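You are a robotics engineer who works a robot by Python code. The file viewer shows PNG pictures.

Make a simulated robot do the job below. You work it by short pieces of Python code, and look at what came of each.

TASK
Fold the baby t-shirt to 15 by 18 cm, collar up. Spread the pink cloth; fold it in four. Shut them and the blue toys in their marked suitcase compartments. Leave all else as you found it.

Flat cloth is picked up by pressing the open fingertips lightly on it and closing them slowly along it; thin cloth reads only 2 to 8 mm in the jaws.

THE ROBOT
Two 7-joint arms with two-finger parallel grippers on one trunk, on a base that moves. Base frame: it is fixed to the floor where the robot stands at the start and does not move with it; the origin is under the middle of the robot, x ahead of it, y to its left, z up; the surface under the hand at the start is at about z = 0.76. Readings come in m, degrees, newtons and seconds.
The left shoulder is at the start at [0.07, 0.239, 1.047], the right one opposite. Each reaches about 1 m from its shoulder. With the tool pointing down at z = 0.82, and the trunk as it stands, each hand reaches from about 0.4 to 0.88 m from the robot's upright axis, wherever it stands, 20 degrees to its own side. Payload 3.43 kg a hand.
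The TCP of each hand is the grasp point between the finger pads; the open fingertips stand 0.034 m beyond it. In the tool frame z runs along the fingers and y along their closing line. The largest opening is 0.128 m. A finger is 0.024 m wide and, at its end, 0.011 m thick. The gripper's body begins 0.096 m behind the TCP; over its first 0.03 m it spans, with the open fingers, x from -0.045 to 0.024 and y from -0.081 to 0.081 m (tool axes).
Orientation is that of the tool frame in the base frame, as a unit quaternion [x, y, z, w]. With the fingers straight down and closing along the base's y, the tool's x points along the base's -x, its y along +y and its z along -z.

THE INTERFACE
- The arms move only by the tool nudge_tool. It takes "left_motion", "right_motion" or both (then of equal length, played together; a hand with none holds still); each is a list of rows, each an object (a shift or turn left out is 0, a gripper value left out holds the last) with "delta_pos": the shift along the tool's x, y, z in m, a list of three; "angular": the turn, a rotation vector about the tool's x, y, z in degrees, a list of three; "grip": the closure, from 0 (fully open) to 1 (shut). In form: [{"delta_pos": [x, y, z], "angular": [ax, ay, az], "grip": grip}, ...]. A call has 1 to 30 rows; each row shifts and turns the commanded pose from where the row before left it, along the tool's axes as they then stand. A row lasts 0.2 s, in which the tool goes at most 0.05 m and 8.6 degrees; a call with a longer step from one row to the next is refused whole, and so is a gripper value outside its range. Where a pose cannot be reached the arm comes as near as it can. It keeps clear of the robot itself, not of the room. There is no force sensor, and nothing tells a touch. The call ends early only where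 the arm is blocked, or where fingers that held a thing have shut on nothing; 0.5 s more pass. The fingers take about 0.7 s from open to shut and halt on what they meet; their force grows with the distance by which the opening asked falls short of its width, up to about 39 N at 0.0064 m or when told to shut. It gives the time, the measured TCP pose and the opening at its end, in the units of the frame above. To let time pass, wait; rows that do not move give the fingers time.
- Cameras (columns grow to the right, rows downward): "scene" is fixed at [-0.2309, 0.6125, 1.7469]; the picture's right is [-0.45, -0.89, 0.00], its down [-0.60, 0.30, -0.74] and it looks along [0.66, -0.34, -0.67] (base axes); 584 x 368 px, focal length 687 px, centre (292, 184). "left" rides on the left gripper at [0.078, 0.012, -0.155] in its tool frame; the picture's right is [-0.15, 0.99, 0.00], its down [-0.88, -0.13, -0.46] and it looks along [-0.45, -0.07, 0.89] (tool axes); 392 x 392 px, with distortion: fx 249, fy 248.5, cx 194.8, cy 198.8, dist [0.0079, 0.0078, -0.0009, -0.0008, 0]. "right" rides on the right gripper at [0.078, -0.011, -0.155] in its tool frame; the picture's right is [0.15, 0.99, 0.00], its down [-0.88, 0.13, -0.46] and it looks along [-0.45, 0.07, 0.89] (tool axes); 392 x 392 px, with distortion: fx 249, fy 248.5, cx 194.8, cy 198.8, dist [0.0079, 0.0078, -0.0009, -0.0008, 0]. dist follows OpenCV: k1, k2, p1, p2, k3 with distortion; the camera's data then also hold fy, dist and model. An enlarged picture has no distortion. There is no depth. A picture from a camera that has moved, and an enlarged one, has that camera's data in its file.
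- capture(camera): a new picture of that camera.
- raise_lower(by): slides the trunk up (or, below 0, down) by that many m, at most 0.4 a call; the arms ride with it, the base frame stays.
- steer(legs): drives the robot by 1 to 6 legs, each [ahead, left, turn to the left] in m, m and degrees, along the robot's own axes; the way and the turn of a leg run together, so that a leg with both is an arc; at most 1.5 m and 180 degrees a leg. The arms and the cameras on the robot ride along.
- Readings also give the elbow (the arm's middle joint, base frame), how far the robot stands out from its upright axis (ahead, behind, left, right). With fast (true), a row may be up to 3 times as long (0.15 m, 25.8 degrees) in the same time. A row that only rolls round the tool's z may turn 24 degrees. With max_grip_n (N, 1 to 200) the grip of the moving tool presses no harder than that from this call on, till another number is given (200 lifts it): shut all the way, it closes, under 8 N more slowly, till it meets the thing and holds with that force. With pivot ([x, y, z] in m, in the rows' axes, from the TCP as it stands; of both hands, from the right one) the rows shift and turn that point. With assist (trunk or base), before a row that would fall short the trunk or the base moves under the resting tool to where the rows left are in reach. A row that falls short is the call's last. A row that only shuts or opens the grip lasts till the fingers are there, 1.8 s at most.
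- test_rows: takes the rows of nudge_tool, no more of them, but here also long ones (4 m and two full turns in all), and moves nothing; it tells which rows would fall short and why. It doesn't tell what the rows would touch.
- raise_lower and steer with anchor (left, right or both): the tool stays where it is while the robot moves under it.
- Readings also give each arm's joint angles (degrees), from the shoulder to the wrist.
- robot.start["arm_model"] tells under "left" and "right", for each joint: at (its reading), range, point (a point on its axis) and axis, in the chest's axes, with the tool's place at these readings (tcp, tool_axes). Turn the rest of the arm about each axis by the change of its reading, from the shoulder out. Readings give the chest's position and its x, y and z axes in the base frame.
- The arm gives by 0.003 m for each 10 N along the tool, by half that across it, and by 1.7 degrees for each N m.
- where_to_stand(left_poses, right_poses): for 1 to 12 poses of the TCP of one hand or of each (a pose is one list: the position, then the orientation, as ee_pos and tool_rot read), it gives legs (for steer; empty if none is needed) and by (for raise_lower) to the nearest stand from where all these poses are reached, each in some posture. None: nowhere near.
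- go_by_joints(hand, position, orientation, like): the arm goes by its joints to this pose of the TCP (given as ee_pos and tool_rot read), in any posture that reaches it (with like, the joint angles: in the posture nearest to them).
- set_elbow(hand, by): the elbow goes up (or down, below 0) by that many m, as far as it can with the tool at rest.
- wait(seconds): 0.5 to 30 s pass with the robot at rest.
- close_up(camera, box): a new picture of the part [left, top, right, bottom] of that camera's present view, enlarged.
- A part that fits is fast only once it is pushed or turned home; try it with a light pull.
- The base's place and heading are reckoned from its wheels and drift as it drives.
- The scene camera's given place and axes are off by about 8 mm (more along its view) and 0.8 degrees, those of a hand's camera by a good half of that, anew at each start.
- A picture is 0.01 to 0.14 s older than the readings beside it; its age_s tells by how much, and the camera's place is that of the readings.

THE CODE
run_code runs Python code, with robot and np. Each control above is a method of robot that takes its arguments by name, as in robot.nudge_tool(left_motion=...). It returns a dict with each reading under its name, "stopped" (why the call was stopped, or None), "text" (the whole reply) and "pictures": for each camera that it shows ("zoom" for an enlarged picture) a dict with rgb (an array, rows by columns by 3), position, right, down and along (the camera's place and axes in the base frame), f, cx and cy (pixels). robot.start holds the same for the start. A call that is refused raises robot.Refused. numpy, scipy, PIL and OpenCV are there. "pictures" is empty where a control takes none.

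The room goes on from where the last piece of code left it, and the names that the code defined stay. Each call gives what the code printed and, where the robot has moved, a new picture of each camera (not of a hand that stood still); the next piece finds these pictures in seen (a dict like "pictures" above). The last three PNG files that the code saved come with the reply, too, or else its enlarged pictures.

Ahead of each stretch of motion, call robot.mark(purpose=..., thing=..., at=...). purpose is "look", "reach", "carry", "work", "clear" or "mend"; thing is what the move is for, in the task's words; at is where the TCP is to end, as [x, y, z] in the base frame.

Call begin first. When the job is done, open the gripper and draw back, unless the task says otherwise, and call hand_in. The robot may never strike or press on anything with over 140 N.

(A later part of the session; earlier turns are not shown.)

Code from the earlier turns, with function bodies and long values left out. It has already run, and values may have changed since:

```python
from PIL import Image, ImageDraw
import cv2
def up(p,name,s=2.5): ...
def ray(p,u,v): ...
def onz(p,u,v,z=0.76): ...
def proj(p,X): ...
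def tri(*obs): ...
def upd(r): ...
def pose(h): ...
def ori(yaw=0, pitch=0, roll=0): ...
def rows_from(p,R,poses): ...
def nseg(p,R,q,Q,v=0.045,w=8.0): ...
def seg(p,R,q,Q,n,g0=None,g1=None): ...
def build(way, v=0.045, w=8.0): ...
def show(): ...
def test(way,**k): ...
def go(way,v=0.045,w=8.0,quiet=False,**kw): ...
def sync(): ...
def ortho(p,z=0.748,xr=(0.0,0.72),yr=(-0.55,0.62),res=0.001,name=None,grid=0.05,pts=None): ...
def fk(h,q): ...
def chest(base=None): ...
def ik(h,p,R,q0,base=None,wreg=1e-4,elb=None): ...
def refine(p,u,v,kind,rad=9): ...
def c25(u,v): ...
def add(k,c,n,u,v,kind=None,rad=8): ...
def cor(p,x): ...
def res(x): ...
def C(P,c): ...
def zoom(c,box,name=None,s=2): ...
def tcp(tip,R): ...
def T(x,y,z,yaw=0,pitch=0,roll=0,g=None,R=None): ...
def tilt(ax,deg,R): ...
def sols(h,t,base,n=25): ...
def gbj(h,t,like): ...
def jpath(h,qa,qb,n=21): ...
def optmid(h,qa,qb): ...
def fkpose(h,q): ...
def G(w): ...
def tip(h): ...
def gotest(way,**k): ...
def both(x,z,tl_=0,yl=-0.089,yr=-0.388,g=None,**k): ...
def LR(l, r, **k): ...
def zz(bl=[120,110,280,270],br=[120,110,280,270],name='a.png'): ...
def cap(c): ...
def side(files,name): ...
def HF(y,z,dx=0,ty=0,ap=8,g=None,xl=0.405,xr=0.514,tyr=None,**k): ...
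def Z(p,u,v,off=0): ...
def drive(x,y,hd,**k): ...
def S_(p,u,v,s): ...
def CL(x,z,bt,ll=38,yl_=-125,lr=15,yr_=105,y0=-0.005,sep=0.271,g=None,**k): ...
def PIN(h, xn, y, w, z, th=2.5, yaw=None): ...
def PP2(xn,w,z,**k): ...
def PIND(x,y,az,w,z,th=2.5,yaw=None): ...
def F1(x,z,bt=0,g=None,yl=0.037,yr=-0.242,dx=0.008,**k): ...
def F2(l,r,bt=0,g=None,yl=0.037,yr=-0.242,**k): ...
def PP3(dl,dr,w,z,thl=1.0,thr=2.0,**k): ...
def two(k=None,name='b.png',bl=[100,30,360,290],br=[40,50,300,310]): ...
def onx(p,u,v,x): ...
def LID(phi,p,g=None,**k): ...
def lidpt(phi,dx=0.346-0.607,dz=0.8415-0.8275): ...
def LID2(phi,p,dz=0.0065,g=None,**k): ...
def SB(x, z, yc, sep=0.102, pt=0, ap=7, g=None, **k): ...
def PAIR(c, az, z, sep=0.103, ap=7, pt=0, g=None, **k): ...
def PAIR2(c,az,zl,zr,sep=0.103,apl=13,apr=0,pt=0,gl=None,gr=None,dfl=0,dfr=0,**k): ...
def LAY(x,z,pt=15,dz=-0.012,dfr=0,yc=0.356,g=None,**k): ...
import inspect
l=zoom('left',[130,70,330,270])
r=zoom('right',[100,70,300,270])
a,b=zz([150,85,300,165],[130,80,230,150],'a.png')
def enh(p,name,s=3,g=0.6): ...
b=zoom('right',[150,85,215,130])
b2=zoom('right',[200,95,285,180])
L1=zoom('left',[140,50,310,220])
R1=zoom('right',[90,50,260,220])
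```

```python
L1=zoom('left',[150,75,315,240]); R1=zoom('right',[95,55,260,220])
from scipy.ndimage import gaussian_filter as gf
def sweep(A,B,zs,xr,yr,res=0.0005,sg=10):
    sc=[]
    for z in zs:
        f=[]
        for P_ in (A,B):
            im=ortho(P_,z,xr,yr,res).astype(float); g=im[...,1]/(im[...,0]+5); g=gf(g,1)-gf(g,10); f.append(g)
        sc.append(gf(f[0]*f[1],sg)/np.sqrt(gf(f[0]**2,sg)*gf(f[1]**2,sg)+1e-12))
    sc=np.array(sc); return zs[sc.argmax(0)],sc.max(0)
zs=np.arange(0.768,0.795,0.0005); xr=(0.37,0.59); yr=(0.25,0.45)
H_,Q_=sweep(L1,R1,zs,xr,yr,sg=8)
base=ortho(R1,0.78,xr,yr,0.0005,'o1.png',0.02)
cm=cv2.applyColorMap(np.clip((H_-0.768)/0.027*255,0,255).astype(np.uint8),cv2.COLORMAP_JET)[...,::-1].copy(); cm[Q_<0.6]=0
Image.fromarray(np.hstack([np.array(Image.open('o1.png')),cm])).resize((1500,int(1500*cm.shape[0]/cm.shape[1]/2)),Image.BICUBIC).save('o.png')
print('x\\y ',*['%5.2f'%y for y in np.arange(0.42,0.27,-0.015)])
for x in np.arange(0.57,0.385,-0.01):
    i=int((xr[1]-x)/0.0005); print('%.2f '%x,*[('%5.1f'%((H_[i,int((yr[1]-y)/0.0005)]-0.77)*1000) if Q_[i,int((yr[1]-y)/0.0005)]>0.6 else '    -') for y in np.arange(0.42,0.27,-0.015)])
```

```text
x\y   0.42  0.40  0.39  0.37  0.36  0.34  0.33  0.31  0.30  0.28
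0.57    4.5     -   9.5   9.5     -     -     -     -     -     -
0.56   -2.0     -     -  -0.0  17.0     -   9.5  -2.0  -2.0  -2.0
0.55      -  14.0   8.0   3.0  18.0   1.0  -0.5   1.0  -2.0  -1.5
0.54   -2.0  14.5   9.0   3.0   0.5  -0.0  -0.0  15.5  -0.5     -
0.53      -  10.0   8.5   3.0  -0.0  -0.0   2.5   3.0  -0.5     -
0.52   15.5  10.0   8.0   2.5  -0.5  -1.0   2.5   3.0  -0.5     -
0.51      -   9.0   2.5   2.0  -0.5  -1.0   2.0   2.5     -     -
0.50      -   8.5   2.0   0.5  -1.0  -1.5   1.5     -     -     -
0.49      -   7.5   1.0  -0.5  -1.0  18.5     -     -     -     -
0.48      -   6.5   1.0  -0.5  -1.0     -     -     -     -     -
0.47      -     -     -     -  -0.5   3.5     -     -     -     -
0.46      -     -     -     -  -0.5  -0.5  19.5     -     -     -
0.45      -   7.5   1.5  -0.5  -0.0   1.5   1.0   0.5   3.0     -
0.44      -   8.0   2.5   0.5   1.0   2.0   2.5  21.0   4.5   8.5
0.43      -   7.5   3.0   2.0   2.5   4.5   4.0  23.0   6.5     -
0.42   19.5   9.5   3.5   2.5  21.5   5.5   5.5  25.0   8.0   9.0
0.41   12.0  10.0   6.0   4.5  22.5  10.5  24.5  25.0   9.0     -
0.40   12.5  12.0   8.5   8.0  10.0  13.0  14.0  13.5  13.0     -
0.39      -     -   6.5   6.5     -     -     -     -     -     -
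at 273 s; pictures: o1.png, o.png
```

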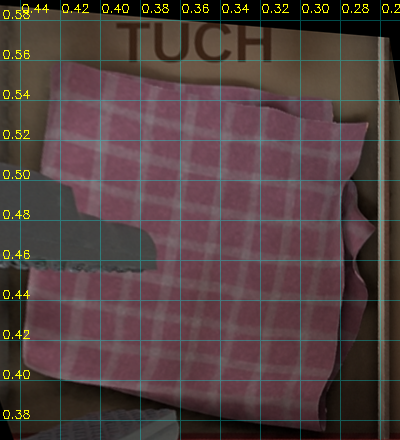

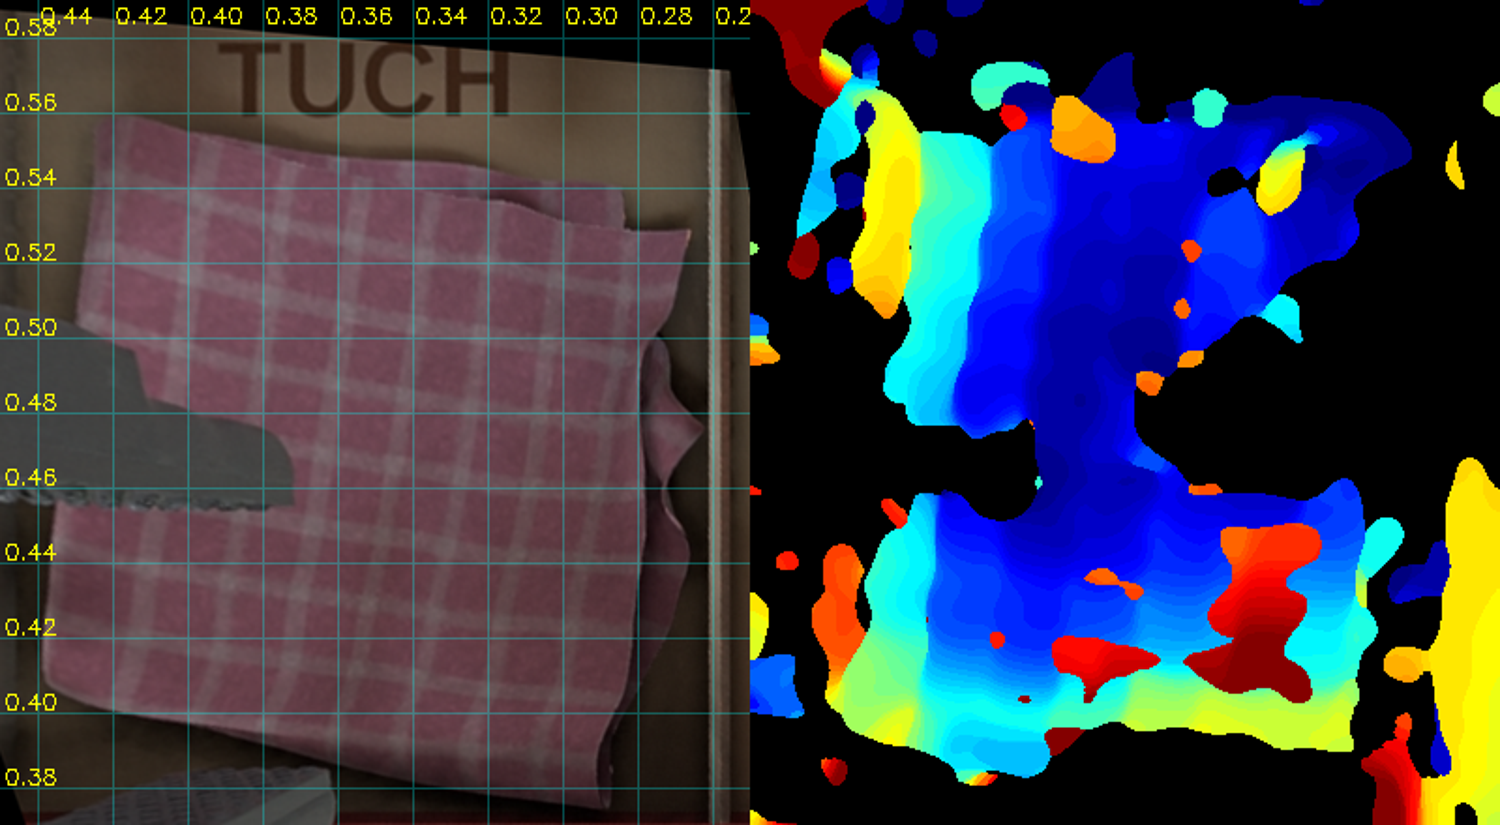

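```python
zs=np.arange(0.760,0.776,0.00025)
H_,Q_=sweep(L1,R1,zs,xr,yr,sg=8)
print('x\\y ',*['%5.3f'%y for y in np.arange(0.39,0.28,-0.01)])
for x in np.arange(0.58,0.435,-0.01):
    i=int((xr[1]-x)/0.0005); print('%.2f '%x,*[('%5.1f'%((H_[i,int((yr[1]-y)/0.0005)]-0.77)*1000) if Q_[i,int((yr[1]-y)/0.0005)]>0.6 else '    -') for y in np.arange(0.39,0.28,-0.01)])
best=[]
for z in zs:
    A=ortho(L1,z,(0.557,0.582),(0.32,0.41),0.0003).astype(float).sum(-1); B=ortho(R1,z,(0.557,0.582),(0.32,0.41),0.0003).astype(float).sum(-1)
    A=A-gf(A,15);B=B-gf(B,15); best.append((A*B).sum()/np.sqrt((A*A).sum()*(B*B).sum()))
print('floor',zs[np.argmax(best)],max(best))
a=zoom('left',[0,135,85,220]); b=zoom('right',[285,170,370,255])
ortho(a,0.7665,(0.18,0.30),(0.33,0.45),0.0002,'o1.png',0.01); ortho(b,0.7665,(0.18,0.30),(0.33,0.45),0.0002,'o2.png',0.01); side(['o1.png','o2.png'],'o.png')
```

```text
x\y  0.390 0.380 0.370 0.360 0.350 0.340 0.330 0.320 0.310 0.300 0.290
0.58   -3.8  -3.8  -3.8  -4.0  -4.3     -     -     -     -     -     -
0.57   -3.8  -3.3  -3.8  -3.5  -3.0  -4.0  -3.8  -3.8  -4.0     -     -
0.56      -     -  -0.0  -0.8  -0.5     -  -2.0  -2.8  -2.5  -2.5  -2.5
0.55      -   3.2   2.5   0.7   1.0   1.0  -0.3  -0.3  -1.5  -2.3  -1.5
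0.54      -   3.5   2.5   0.2   0.2   0.2   0.2     -     -  -0.8  -1.5
0.53    6.0   3.2   2.2   0.2   0.2  -0.3   2.2   3.0   0.5  -0.5   0.7
0.52    6.0   2.5   0.5  -0.5  -0.8  -0.8   2.2   2.7   0.7  -0.3     -
0.51    2.5   1.7  -0.0  -0.8  -0.8  -0.8   2.0   2.5     -     -     -
0.50    2.0   1.2  -1.0  -1.3  -1.5  -1.5   1.5     -     -     -     -
0.49    1.2   1.2  -1.0  -1.0  -1.0  -1.8     -     -     -     -     -
0.48    1.2   2.5  -1.0  -1.0   0.7     -     -     -     -     -     -
0.47      -     -  -1.3  -0.5   1.2     -     -     -     -     -     -
0.46      -     -  -1.5  -0.8  -0.8   0.7     -     -     -     -   2.5
0.45    1.5  -0.5  -0.8   0.2   0.2   2.0   1.0   0.7   0.7   2.7   3.0
0.44    2.7   1.0   0.5   1.0   1.2   2.5   2.2   2.7   3.0   4.5   4.5
floor 0.7664999999999993 0.6763015451238978
at 273 s; pictures: o.png
```

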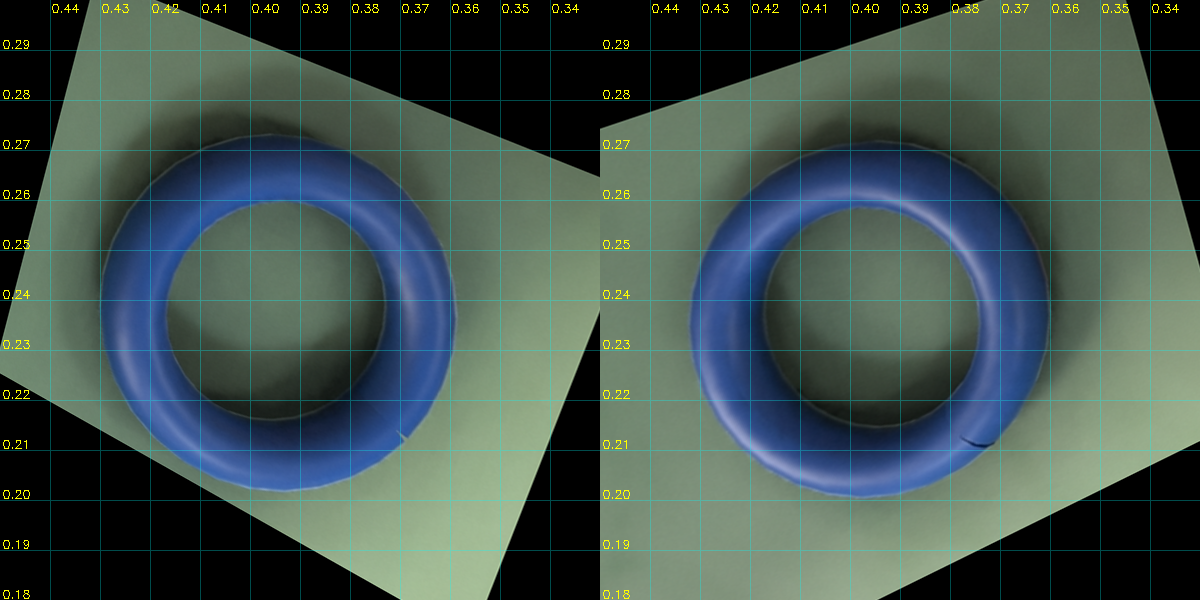

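```python
b=zoom('right',[135,62,200,127]); enh(b,'e2.png',3,0.7)
p=cap('scene'); print(proj(p,[0.49,0.275,0.775]))
s=zoom('scene',[200,265,300,365]); enh(s,'e3.png',2,0.8)
```

```text
[[275.1366 292.2733]]
at 273 s; pictures: e2.png, e3.png
```

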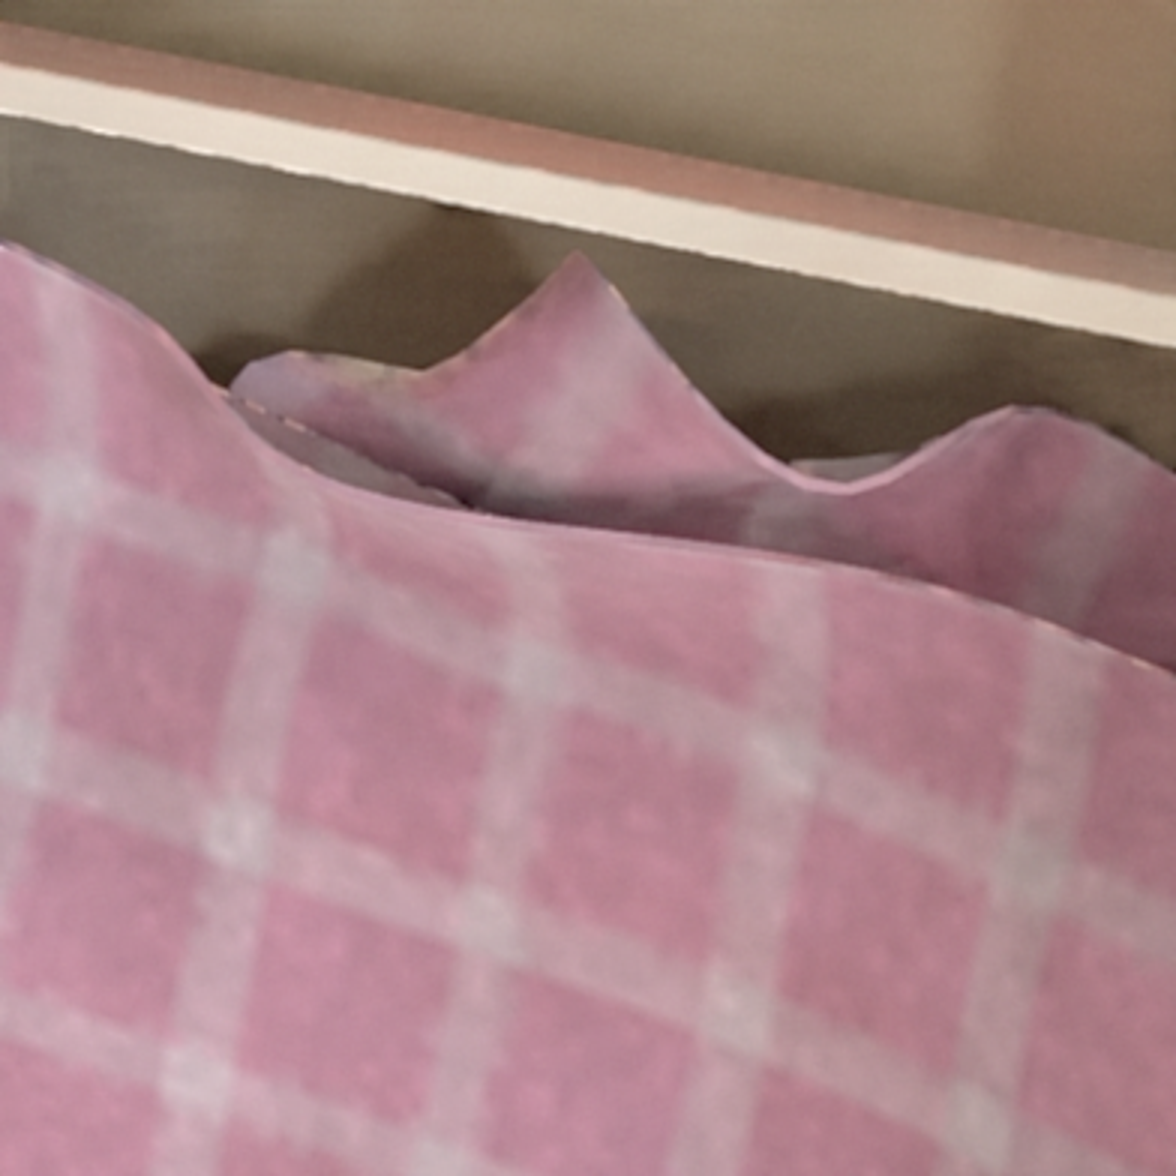

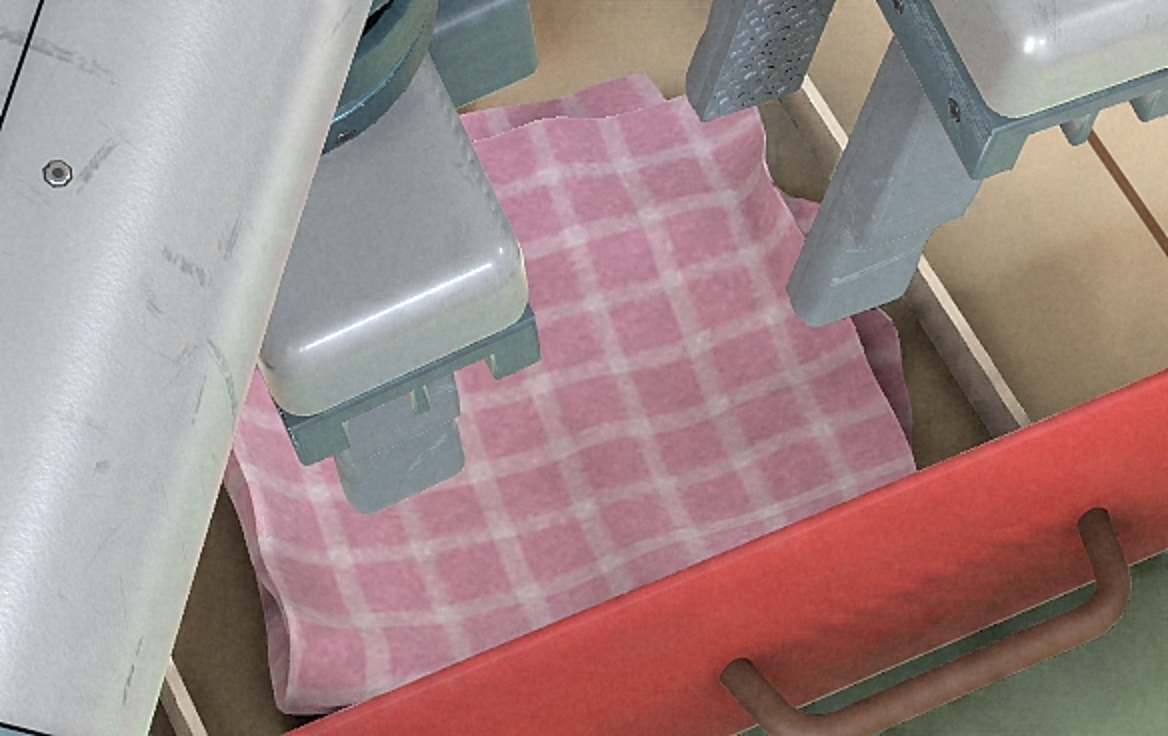

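```python
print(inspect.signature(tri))
b1=b; pk1=(b1,(578+.5)/3-.5,(252+.5)/3-.5)
print(onz(*pk1,0.775),onz(*pk1,0.78))
for uv in [(300,135),(900,260)]:
    pass
print('divider top +y edge',onz(b1,600/3,232/3,0.789),onz(b1,100/3,132/3,0.789),'-y edge',onz(b1,600/3,187/3,0.789))
Rs=tilt('x',-3,ori(0))
print(Rs.apply([0,0,1]))
robot.mark(purpose='reach',thing='pink cloth',at=[0.474,0.249,0.84])
gotest([dict(left=T(0.29,0.41,0.885,-90,7,g=G(0.035)),right=T(0.43,0.28,0.88,50,8,g=G(0.03))),
        dict(left=T(0.209,0.395,0.80,-90,0),right=T(0.474,0.2472,0.80,R=Rs))])
a,b=zz([130,110,270,250],[130,100,270,240])
```

```text
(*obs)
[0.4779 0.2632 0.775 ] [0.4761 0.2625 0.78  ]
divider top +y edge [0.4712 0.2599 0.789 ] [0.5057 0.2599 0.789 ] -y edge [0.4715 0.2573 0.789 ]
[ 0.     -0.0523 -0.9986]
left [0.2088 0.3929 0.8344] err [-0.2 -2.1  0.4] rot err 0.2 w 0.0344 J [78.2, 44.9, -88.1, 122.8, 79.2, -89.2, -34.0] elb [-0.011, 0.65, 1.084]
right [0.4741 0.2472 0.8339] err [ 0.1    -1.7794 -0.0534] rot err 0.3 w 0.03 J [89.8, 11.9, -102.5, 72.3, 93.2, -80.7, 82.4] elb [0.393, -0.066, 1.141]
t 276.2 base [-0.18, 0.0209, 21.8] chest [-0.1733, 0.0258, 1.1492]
at 276 s; pictures: scene, right, left, a.png
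```

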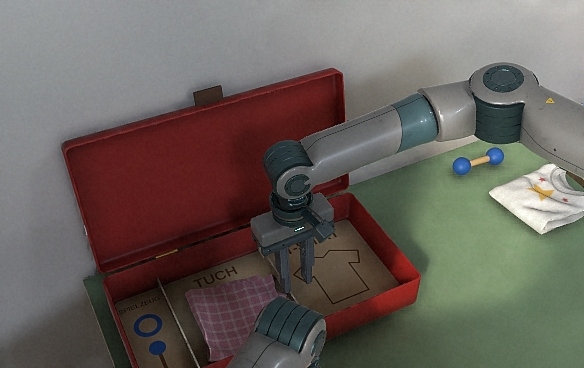

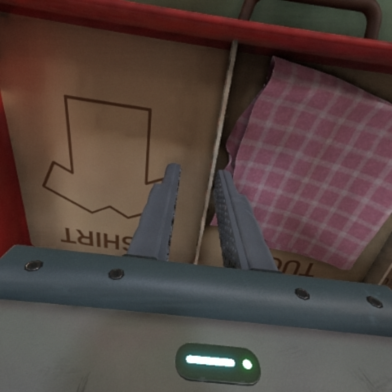

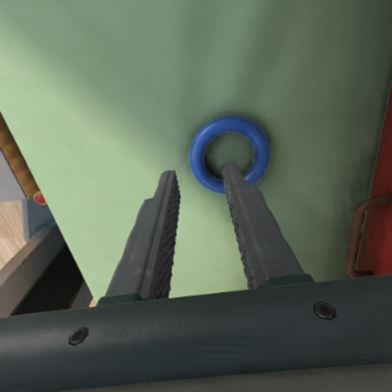

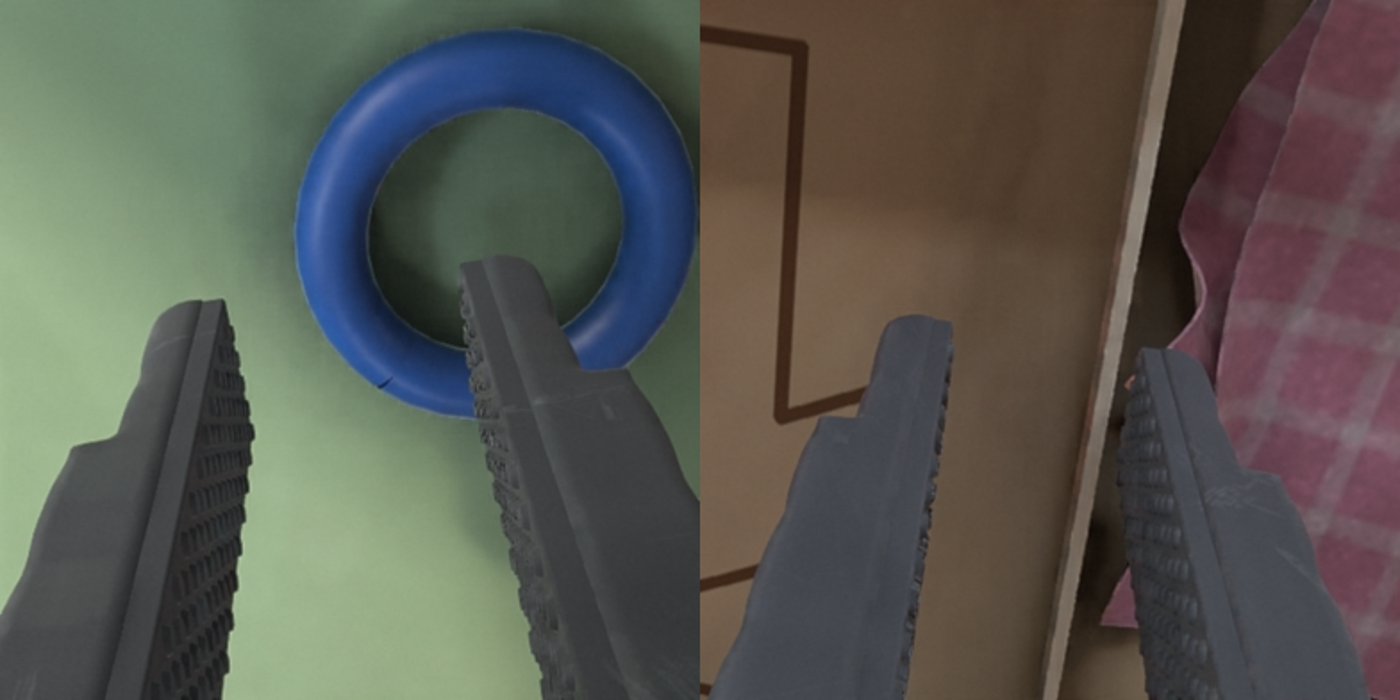

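```python
print('corner',tri(pk1,Z(b,1126,383,700)))
print('divider +y edge',onz(*Z(b,1125,340,700),0.789),onz(*Z(b,1075,600,700),0.789),onz(*Z(b,1180,20,700),0.789))
print('finger inner tip',onz(*Z(b,1142,350,700),0.7995),'outer',onz(*Z(b,1205,368,700),0.7995),'other inner',onz(*Z(b,952,322,700),0.801))
print(tip('right'))
ortho(b,0.772,(0.42,0.56),(0.22,0.32),0.0002,'o1.png',0.01)
ortho(a,0.7665,(0.18,0.32),(0.34,0.45),0.0002,'o2.png',0.01); side(['o1.png','o2.png'],'o.png')
```

```text
corner (array([0.4676, 0.2592, 0.803 ]), [0.0001, 0.0001])
divider +y edge [0.4652 0.259  0.789 ] [0.5185 0.2587 0.789 ] [0.4128 0.2583 0.789 ]
finger inner tip [0.4629 0.2611 0.7995] outer [0.4644 0.272  0.7995] other inner [0.4625 0.2296 0.801 ]
[0.474  0.2455 0.7999]
Traceback (most recent call last):
  File "code117", line 6, in <module>
    ortho(a,0.7665,(0.18,0.32),(0.34,0.45),0.0002,'o2.png',0.01); side(['o1.png','o2.png'],'o.png')
                                                                  ~~~~^^^^^^^^^^^^^^^^^^^^^^^^^^^^^
  File "code45", line 4, in side
    ims=[np.array(Image.open(f)) for f in files]; Image.fromarray(np.hstack(ims)).save(name)
                                                                  ~~~~~~~~~^^^^^
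ValueError: all the input array dimensions except for the concatenation axis must match exactly, but along dimension 0, the array at index 0 has size 701 and the array at index 1 has size 700
at 276 s; pictures: o1.png, o2.png
```

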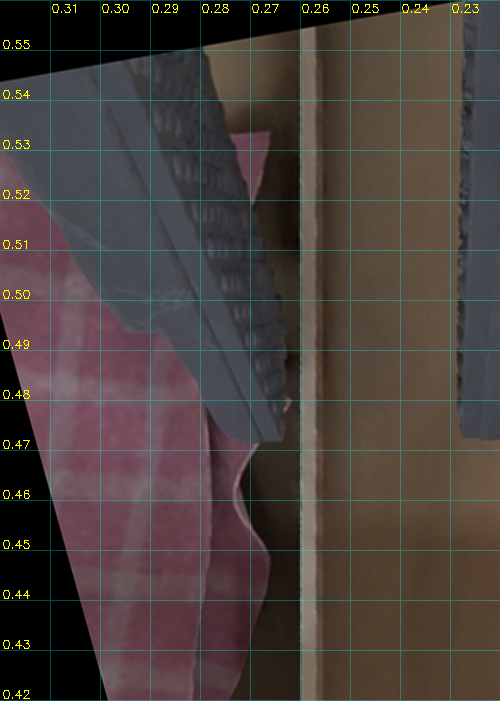

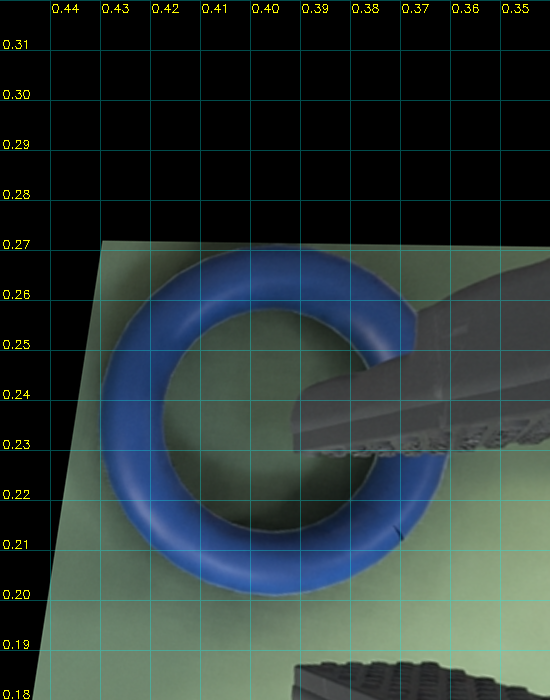

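```python
robot.mark(purpose='reach',thing='pink cloth',at=[0.473,0.249,0.802])
gotest([dict(left=T(0.2078,0.3972,0.772,-90,0),right=T(0.473,0.2474,0.778,R=Rs),v=0.015),
        dict(left=T(0.2078,0.3972,0.7612,-90,0),right=T(0.473,0.2474,0.7682,R=Rs),v=0.006)])
a,b=zz([130,110,270,250],[170,110,290,230])
```

```text
left [0.2075 0.3955 0.7949] err [-0.3 -1.7 -0.3] rot err 0.2 w 0.0344 J [74.4, 44.9, -90.0, 121.1, 74.5, -86.4, -35.1] elb [-0.016, 0.648, 1.064]
right [0.4733 0.248  0.8024] err [ 0.3    -1.1794  0.2466] rot err 0.3 w 0.03 J [87.4, 11.2, -103.9, 71.0, 91.8, -78.2, 82.1] elb [0.391, -0.061, 1.124]
t 278.0 base [-0.18, 0.0209, 21.8] chest [-0.1733, 0.0259, 1.1514]
at 278 s; pictures: scene, right, left, a.png
```

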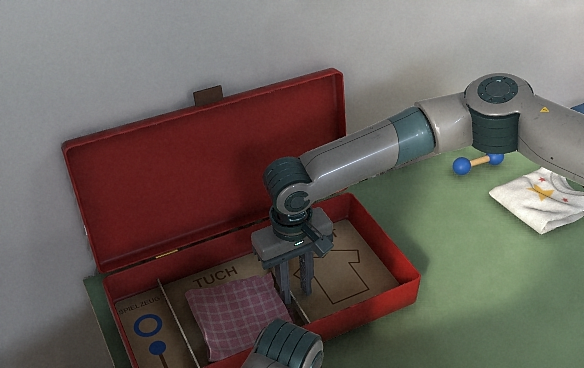

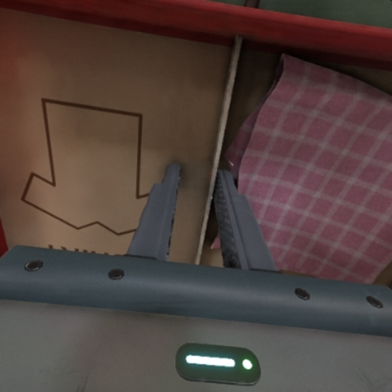

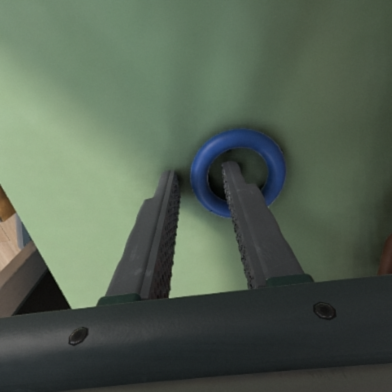

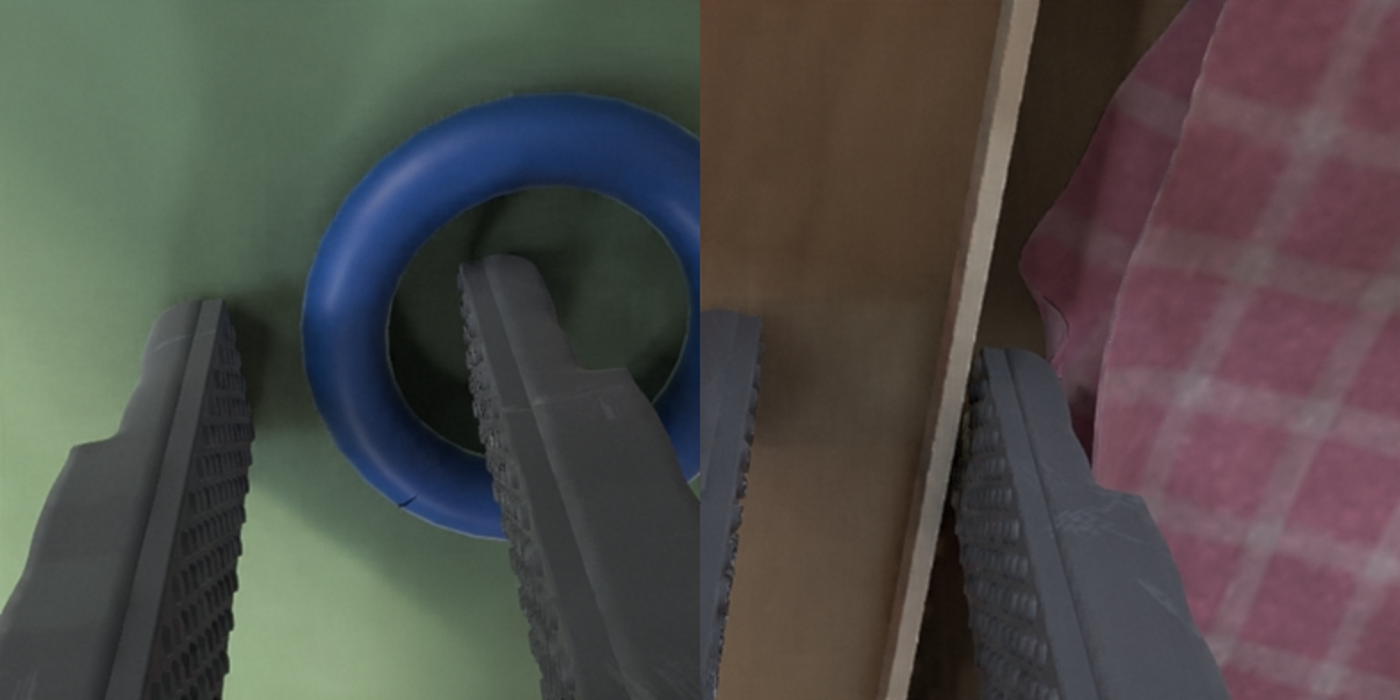

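```python
robot.mark(purpose='work',thing='pink cloth',at=[0.495,0.249,0.80])
go([dict(right=T(0.473,0.2474,0.7662,R=Rs),n=1),dict(right=T(0.473,0.2474,0.7662,R=Rs),n=1),dict(right=T(0.497,0.2476,0.7662,R=Rs),v=0.006)])
b=zoom('right',[180,60,320,240]); enh(b,'e2.png',2,0.7)
s=zoom('scene',[245,270,305,320]); enh(s,'e3.png',2,0.8)
```

```text
left [0.2074 0.3955 0.795 ] err [-0.4 -1.7 -0.2] rot err 0.2 w 0.0344 J [74.4, 44.9, -90.0, 121.1, 74.5, -86.4, -35.2] elb [-0.016, 0.648, 1.064]
right [0.4964 0.249  0.8018] err [-0.6    -0.3794  1.6466] rot err 0.4 w 0.03 J [86.7, 10.2, -103.1, 65.3, 92.2, -78.7, 77.4] elb [0.389, -0.054, 1.12]
t 279.8 base [-0.18, 0.021, 21.8] chest [-0.1736, 0.0259, 1.1514]
at 280 s; pictures: scene, right, e2.png, e3.png
```

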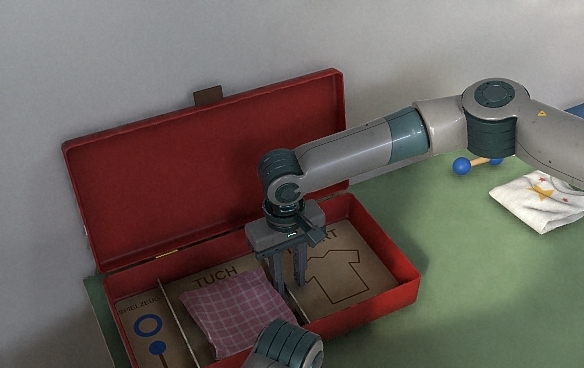

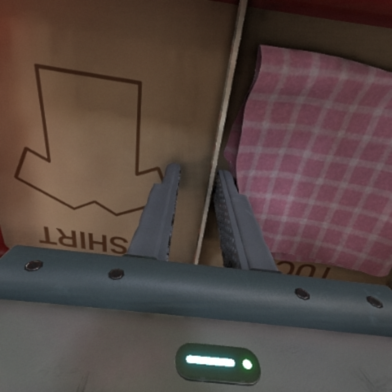

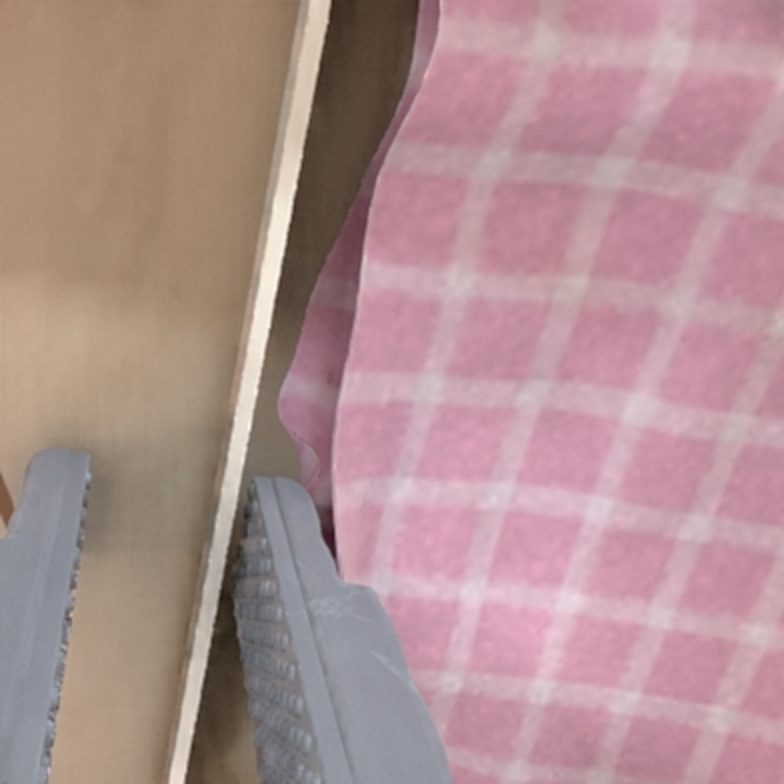

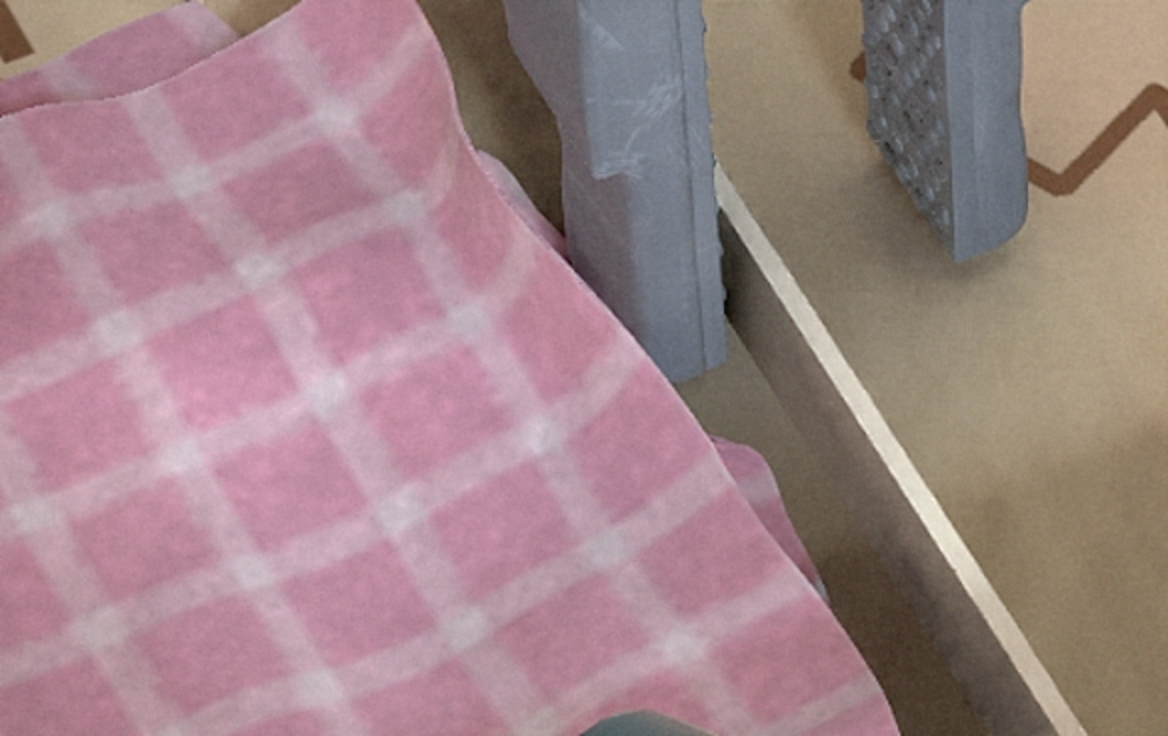

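```python
robot.mark(purpose='reach',thing='blue ring',at=[0.2078,0.396,0.795])
go([dict(left=(None,None,1.0),n=1)],max_grip_n=15)
way=[dict(left=T(0.215,0.40,0.82,-90,0),v=0.025),dict(left=T(0.29,0.44,0.875,-90,0)),dict(left=T(0.42,0.49,0.875,R=tilt('y',-4,ori(-90)))),dict(left=T(0.52,0.50,0.835,R=tilt('y',-6,ori(-90))))]
print(test(way))
```

```text
left [0.2074 0.396  0.795 ] err [-0.4 -1.2 -0.2] rot err 0.2 w 0.0148 J [74.3, 45.0, -89.9, 121.1, 74.6, -86.3, -35.3] elb [-0.017, 0.648, 1.064]
right [0.4964 0.249  0.8017] err [-0.6    -0.3794  1.5466] rot err 0.3 w 0.03 J [86.7, 10.2, -103.1, 65.3, 92.1, -78.7, 77.4] elb [0.389, -0.054, 1.12]
t 281.2 base [-0.18, 0.0209, 21.8] chest [-0.1736, 0.0258, 1.1514]
13 rows: every row is in reach
None
at 281 s; pictures: scene, left
```

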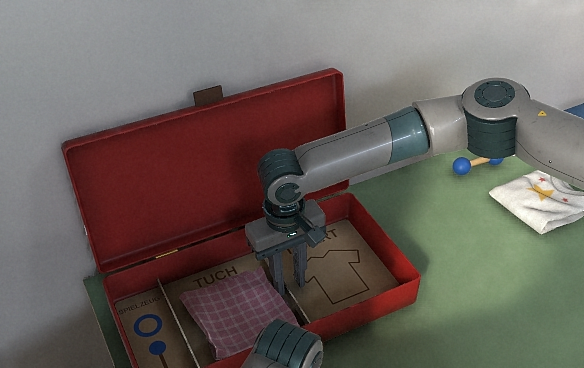

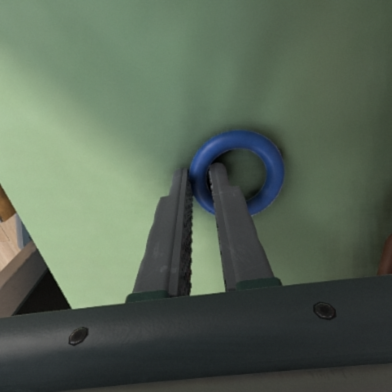

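```python
robot.mark(purpose='carry',thing='blue ring',at=[0.52,0.499,0.803])
go(way)
l=cap('left'); a=zoom('left',[100,60,340,300],'a.png',2)
ortho(l,0.767,(0.36,0.62),(0.42,0.58),0.0004,'o1.png',0.02)
```

```text
left [0.5167 0.4988 0.8702] err [ 0.254  -1.2     1.3863] rot err 0.1 w 0.0148 J [85.0, 17.0, -84.8, 48.0, 83.0, -83.3, -81.3] elb [0.149, 0.515, 1.115]
right [0.4969 0.2487 0.8017] err [-0.1    -0.6794  1.5466] rot err 0.3 w 0.03 J [87.0, 10.4, -103.1, 65.7, 92.2, -78.8, 77.6] elb [0.389, -0.055, 1.119]
t 284.6 base [-0.18, 0.021, 21.8] chest [-0.1727, 0.0258, 1.1488]
at 285 s; pictures: scene, left, a.png, o1.png
```

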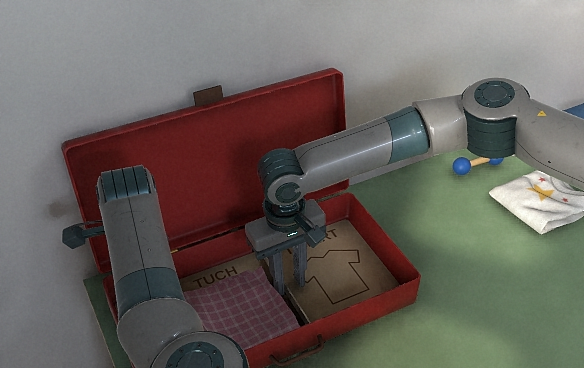

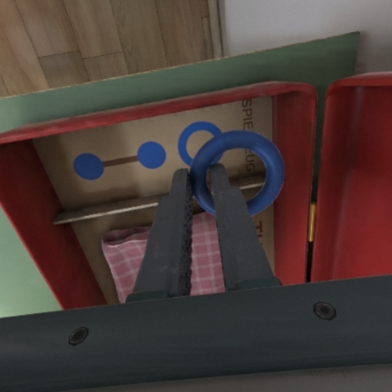

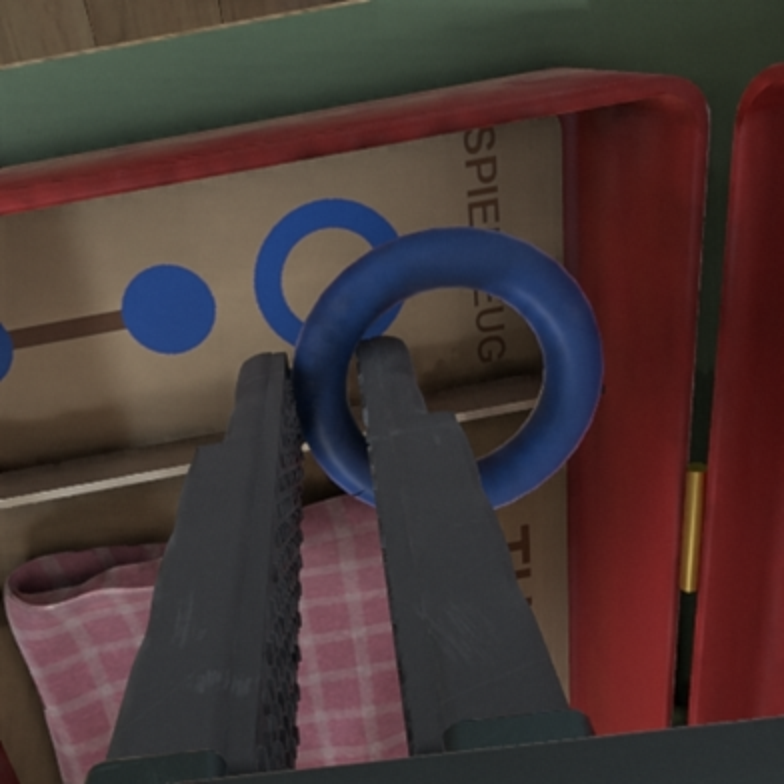

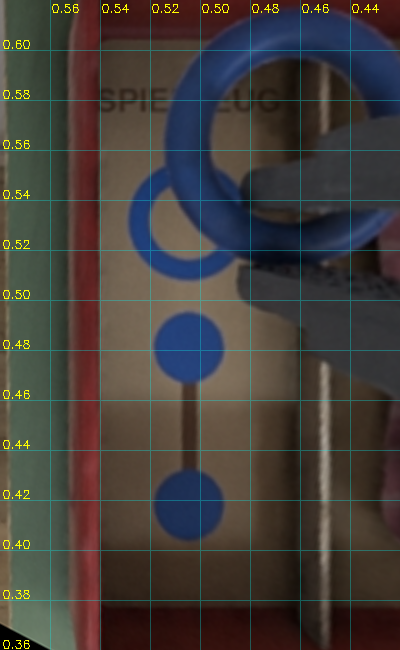

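```python
R5=tilt('y',-5,ori(-90))
gotest([dict(left=T(0.528,0.5057,0.79,R=R5),v=0.02),dict(left=T(0.529,0.5057,0.7698,R=R5),v=0.008)])
robot.mark(purpose='clear',thing='blue ring',at=[0.52,0.5,0.86])
go([dict(left=(None,None,G(0.03)),n=1)],quiet=True)
Rp=tilt('x',-38,ori(-90))
gotest([dict(left=T(0.527,0.5057,0.805,R=R5),v=0.018)],quiet=True)
robot.mark(purpose='reach',thing='pink cloth',at=[0.43,0.326,0.82])
gotest([dict(left=T(0.49,0.44,0.825,R=tilt('x',-15,ori(-90)),g=G(0.02))),dict(left=T(0.432,0.307,0.80,R=Rp))])
a,b=zz([90,60,330,300],[170,40,370,240])
```

```text
left [0.5256 0.5041 0.8048] err [-0.4367 -1.6     1.1294] rot err 0.1 w 0.0148 J [80.3, 12.3, -84.4, 37.0, 81.1, -79.2, -87.5] elb [0.164, 0.484, 1.081]
right [0.4971 0.2486 0.8017] err [ 0.1    -0.7794  1.5466] rot err 0.3 w 0.03 J [86.9, 10.3, -103.0, 65.6, 92.2, -78.8, 77.5] elb [0.389, -0.055, 1.119]
t 287.0 base [-0.18, 0.0209, 21.8] chest [-0.1725, 0.0256, 1.1488]
left [0.431  0.3255 0.8277] err [-1.     -2.4325  0.9076] rot err 0.3 w 0.0196 J [69.2, 23.8, -71.0, 68.2, 104.6, -79.9, -73.8] elb [0.097, 0.548, 1.018]
right [0.4972 0.2486 0.8017] err [ 0.2    -0.7794  1.5466] rot err 0.3 w 0.03 J [86.8, 10.3, -103.1, 65.4, 92.1, -78.7, 77.4] elb [0.389, -0.055, 1.12]
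t 290.3 base [-0.18, 0.0209, 21.8] chest [-0.1728, 0.0255, 1.151]
at 290 s; pictures: scene, left, a.png
```

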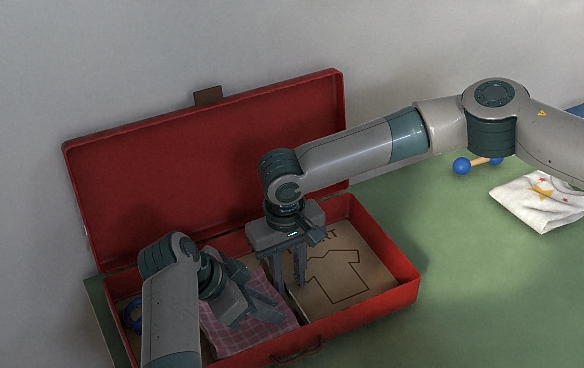

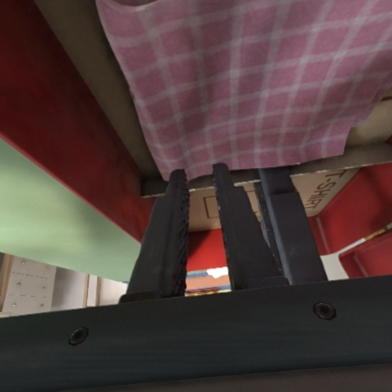

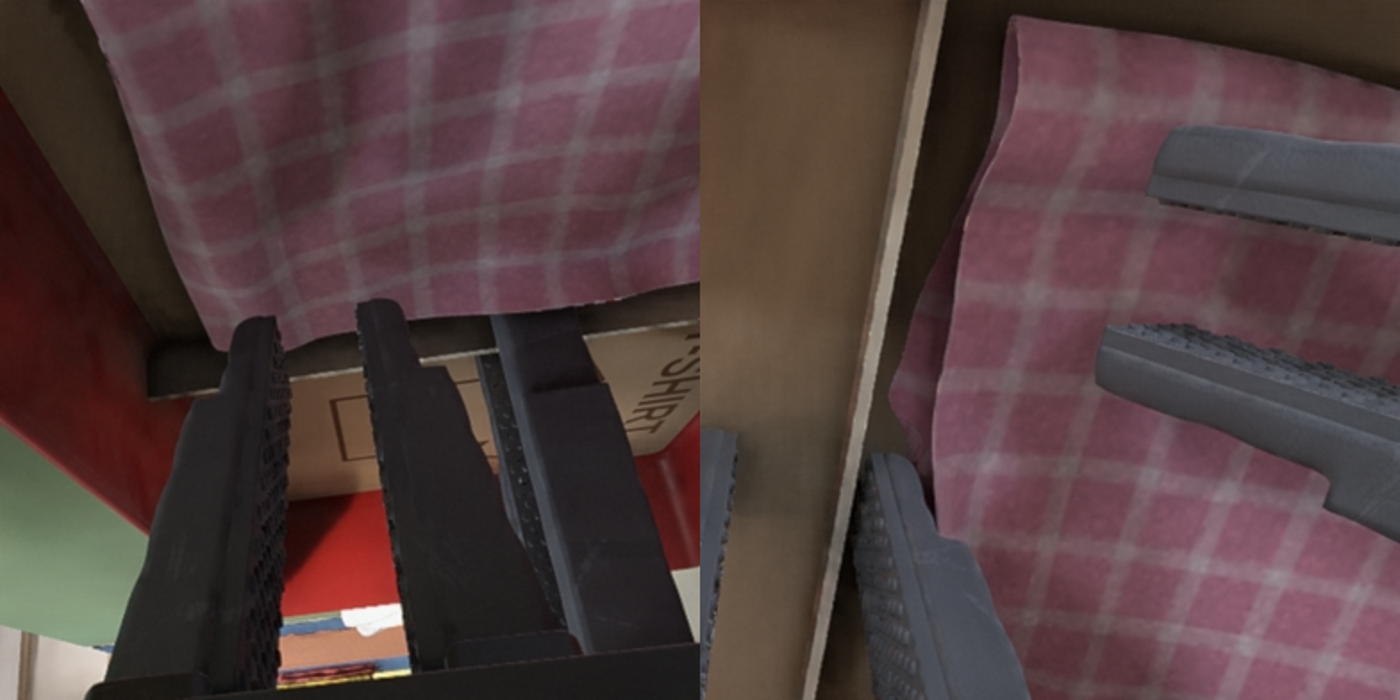

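```python
robot.mark(purpose='work',thing='pink cloth',at=[0.52,0.249,0.80])
go([dict(left=T(0.432,0.305,0.783,R=Rp),v=0.015),dict(left=T(0.432,0.305,0.7735,R=Rp),v=0.006)])
go([dict(right=T(0.517,0.2478,0.7662,R=Rs),v=0.005)])
b=zoom('right',[170,30,370,230]); enh(b,'e2.png',2,0.7)
s=zoom('scene',[235,260,315,330]); enh(s,'e3.png',2,0.8)
```

```text
left [0.4317 0.3239 0.8014] err [-0.3    -2.0325  1.1076] rot err 0.2 w 0.0196 J [67.2, 22.8, -71.0, 66.0, 103.6, -78.9, -76.1] elb [0.097, 0.5409, 1.004]
right [0.4972 0.2486 0.8017] err [ 0.2    -0.7794  1.5466] rot err 0.3 w 0.03 J [86.7, 10.2, -103.1, 65.3, 92.1, -78.7, 77.4] elb [0.389, -0.055, 1.12]
t 292.4 base [-0.18, 0.0209, 21.8] chest [-0.1731, 0.0255, 1.151]
left [0.4322 0.324  0.8014] err [ 0.2    -1.9325  1.1076] rot err 0.4 w 0.0196 J [67.2, 22.8, -71.0, 66.0, 103.5, -78.8, -76.1] elb [0.097, 0.5409, 1.004]
right [0.5168 0.2481 0.8016] err [-0.2    -1.4794  1.4466] rot err 0.3 w 0.03 J [86.2, 9.2, -102.5, 60.1, 92.5, -79.3, 73.2] elb [0.386, -0.047, 1.116]
t 293.8 base [-0.18, 0.0209, 21.8] chest [-0.1732, 0.0255, 1.151]
at 294 s; pictures: scene, right, left, e2.png, e3.png
```

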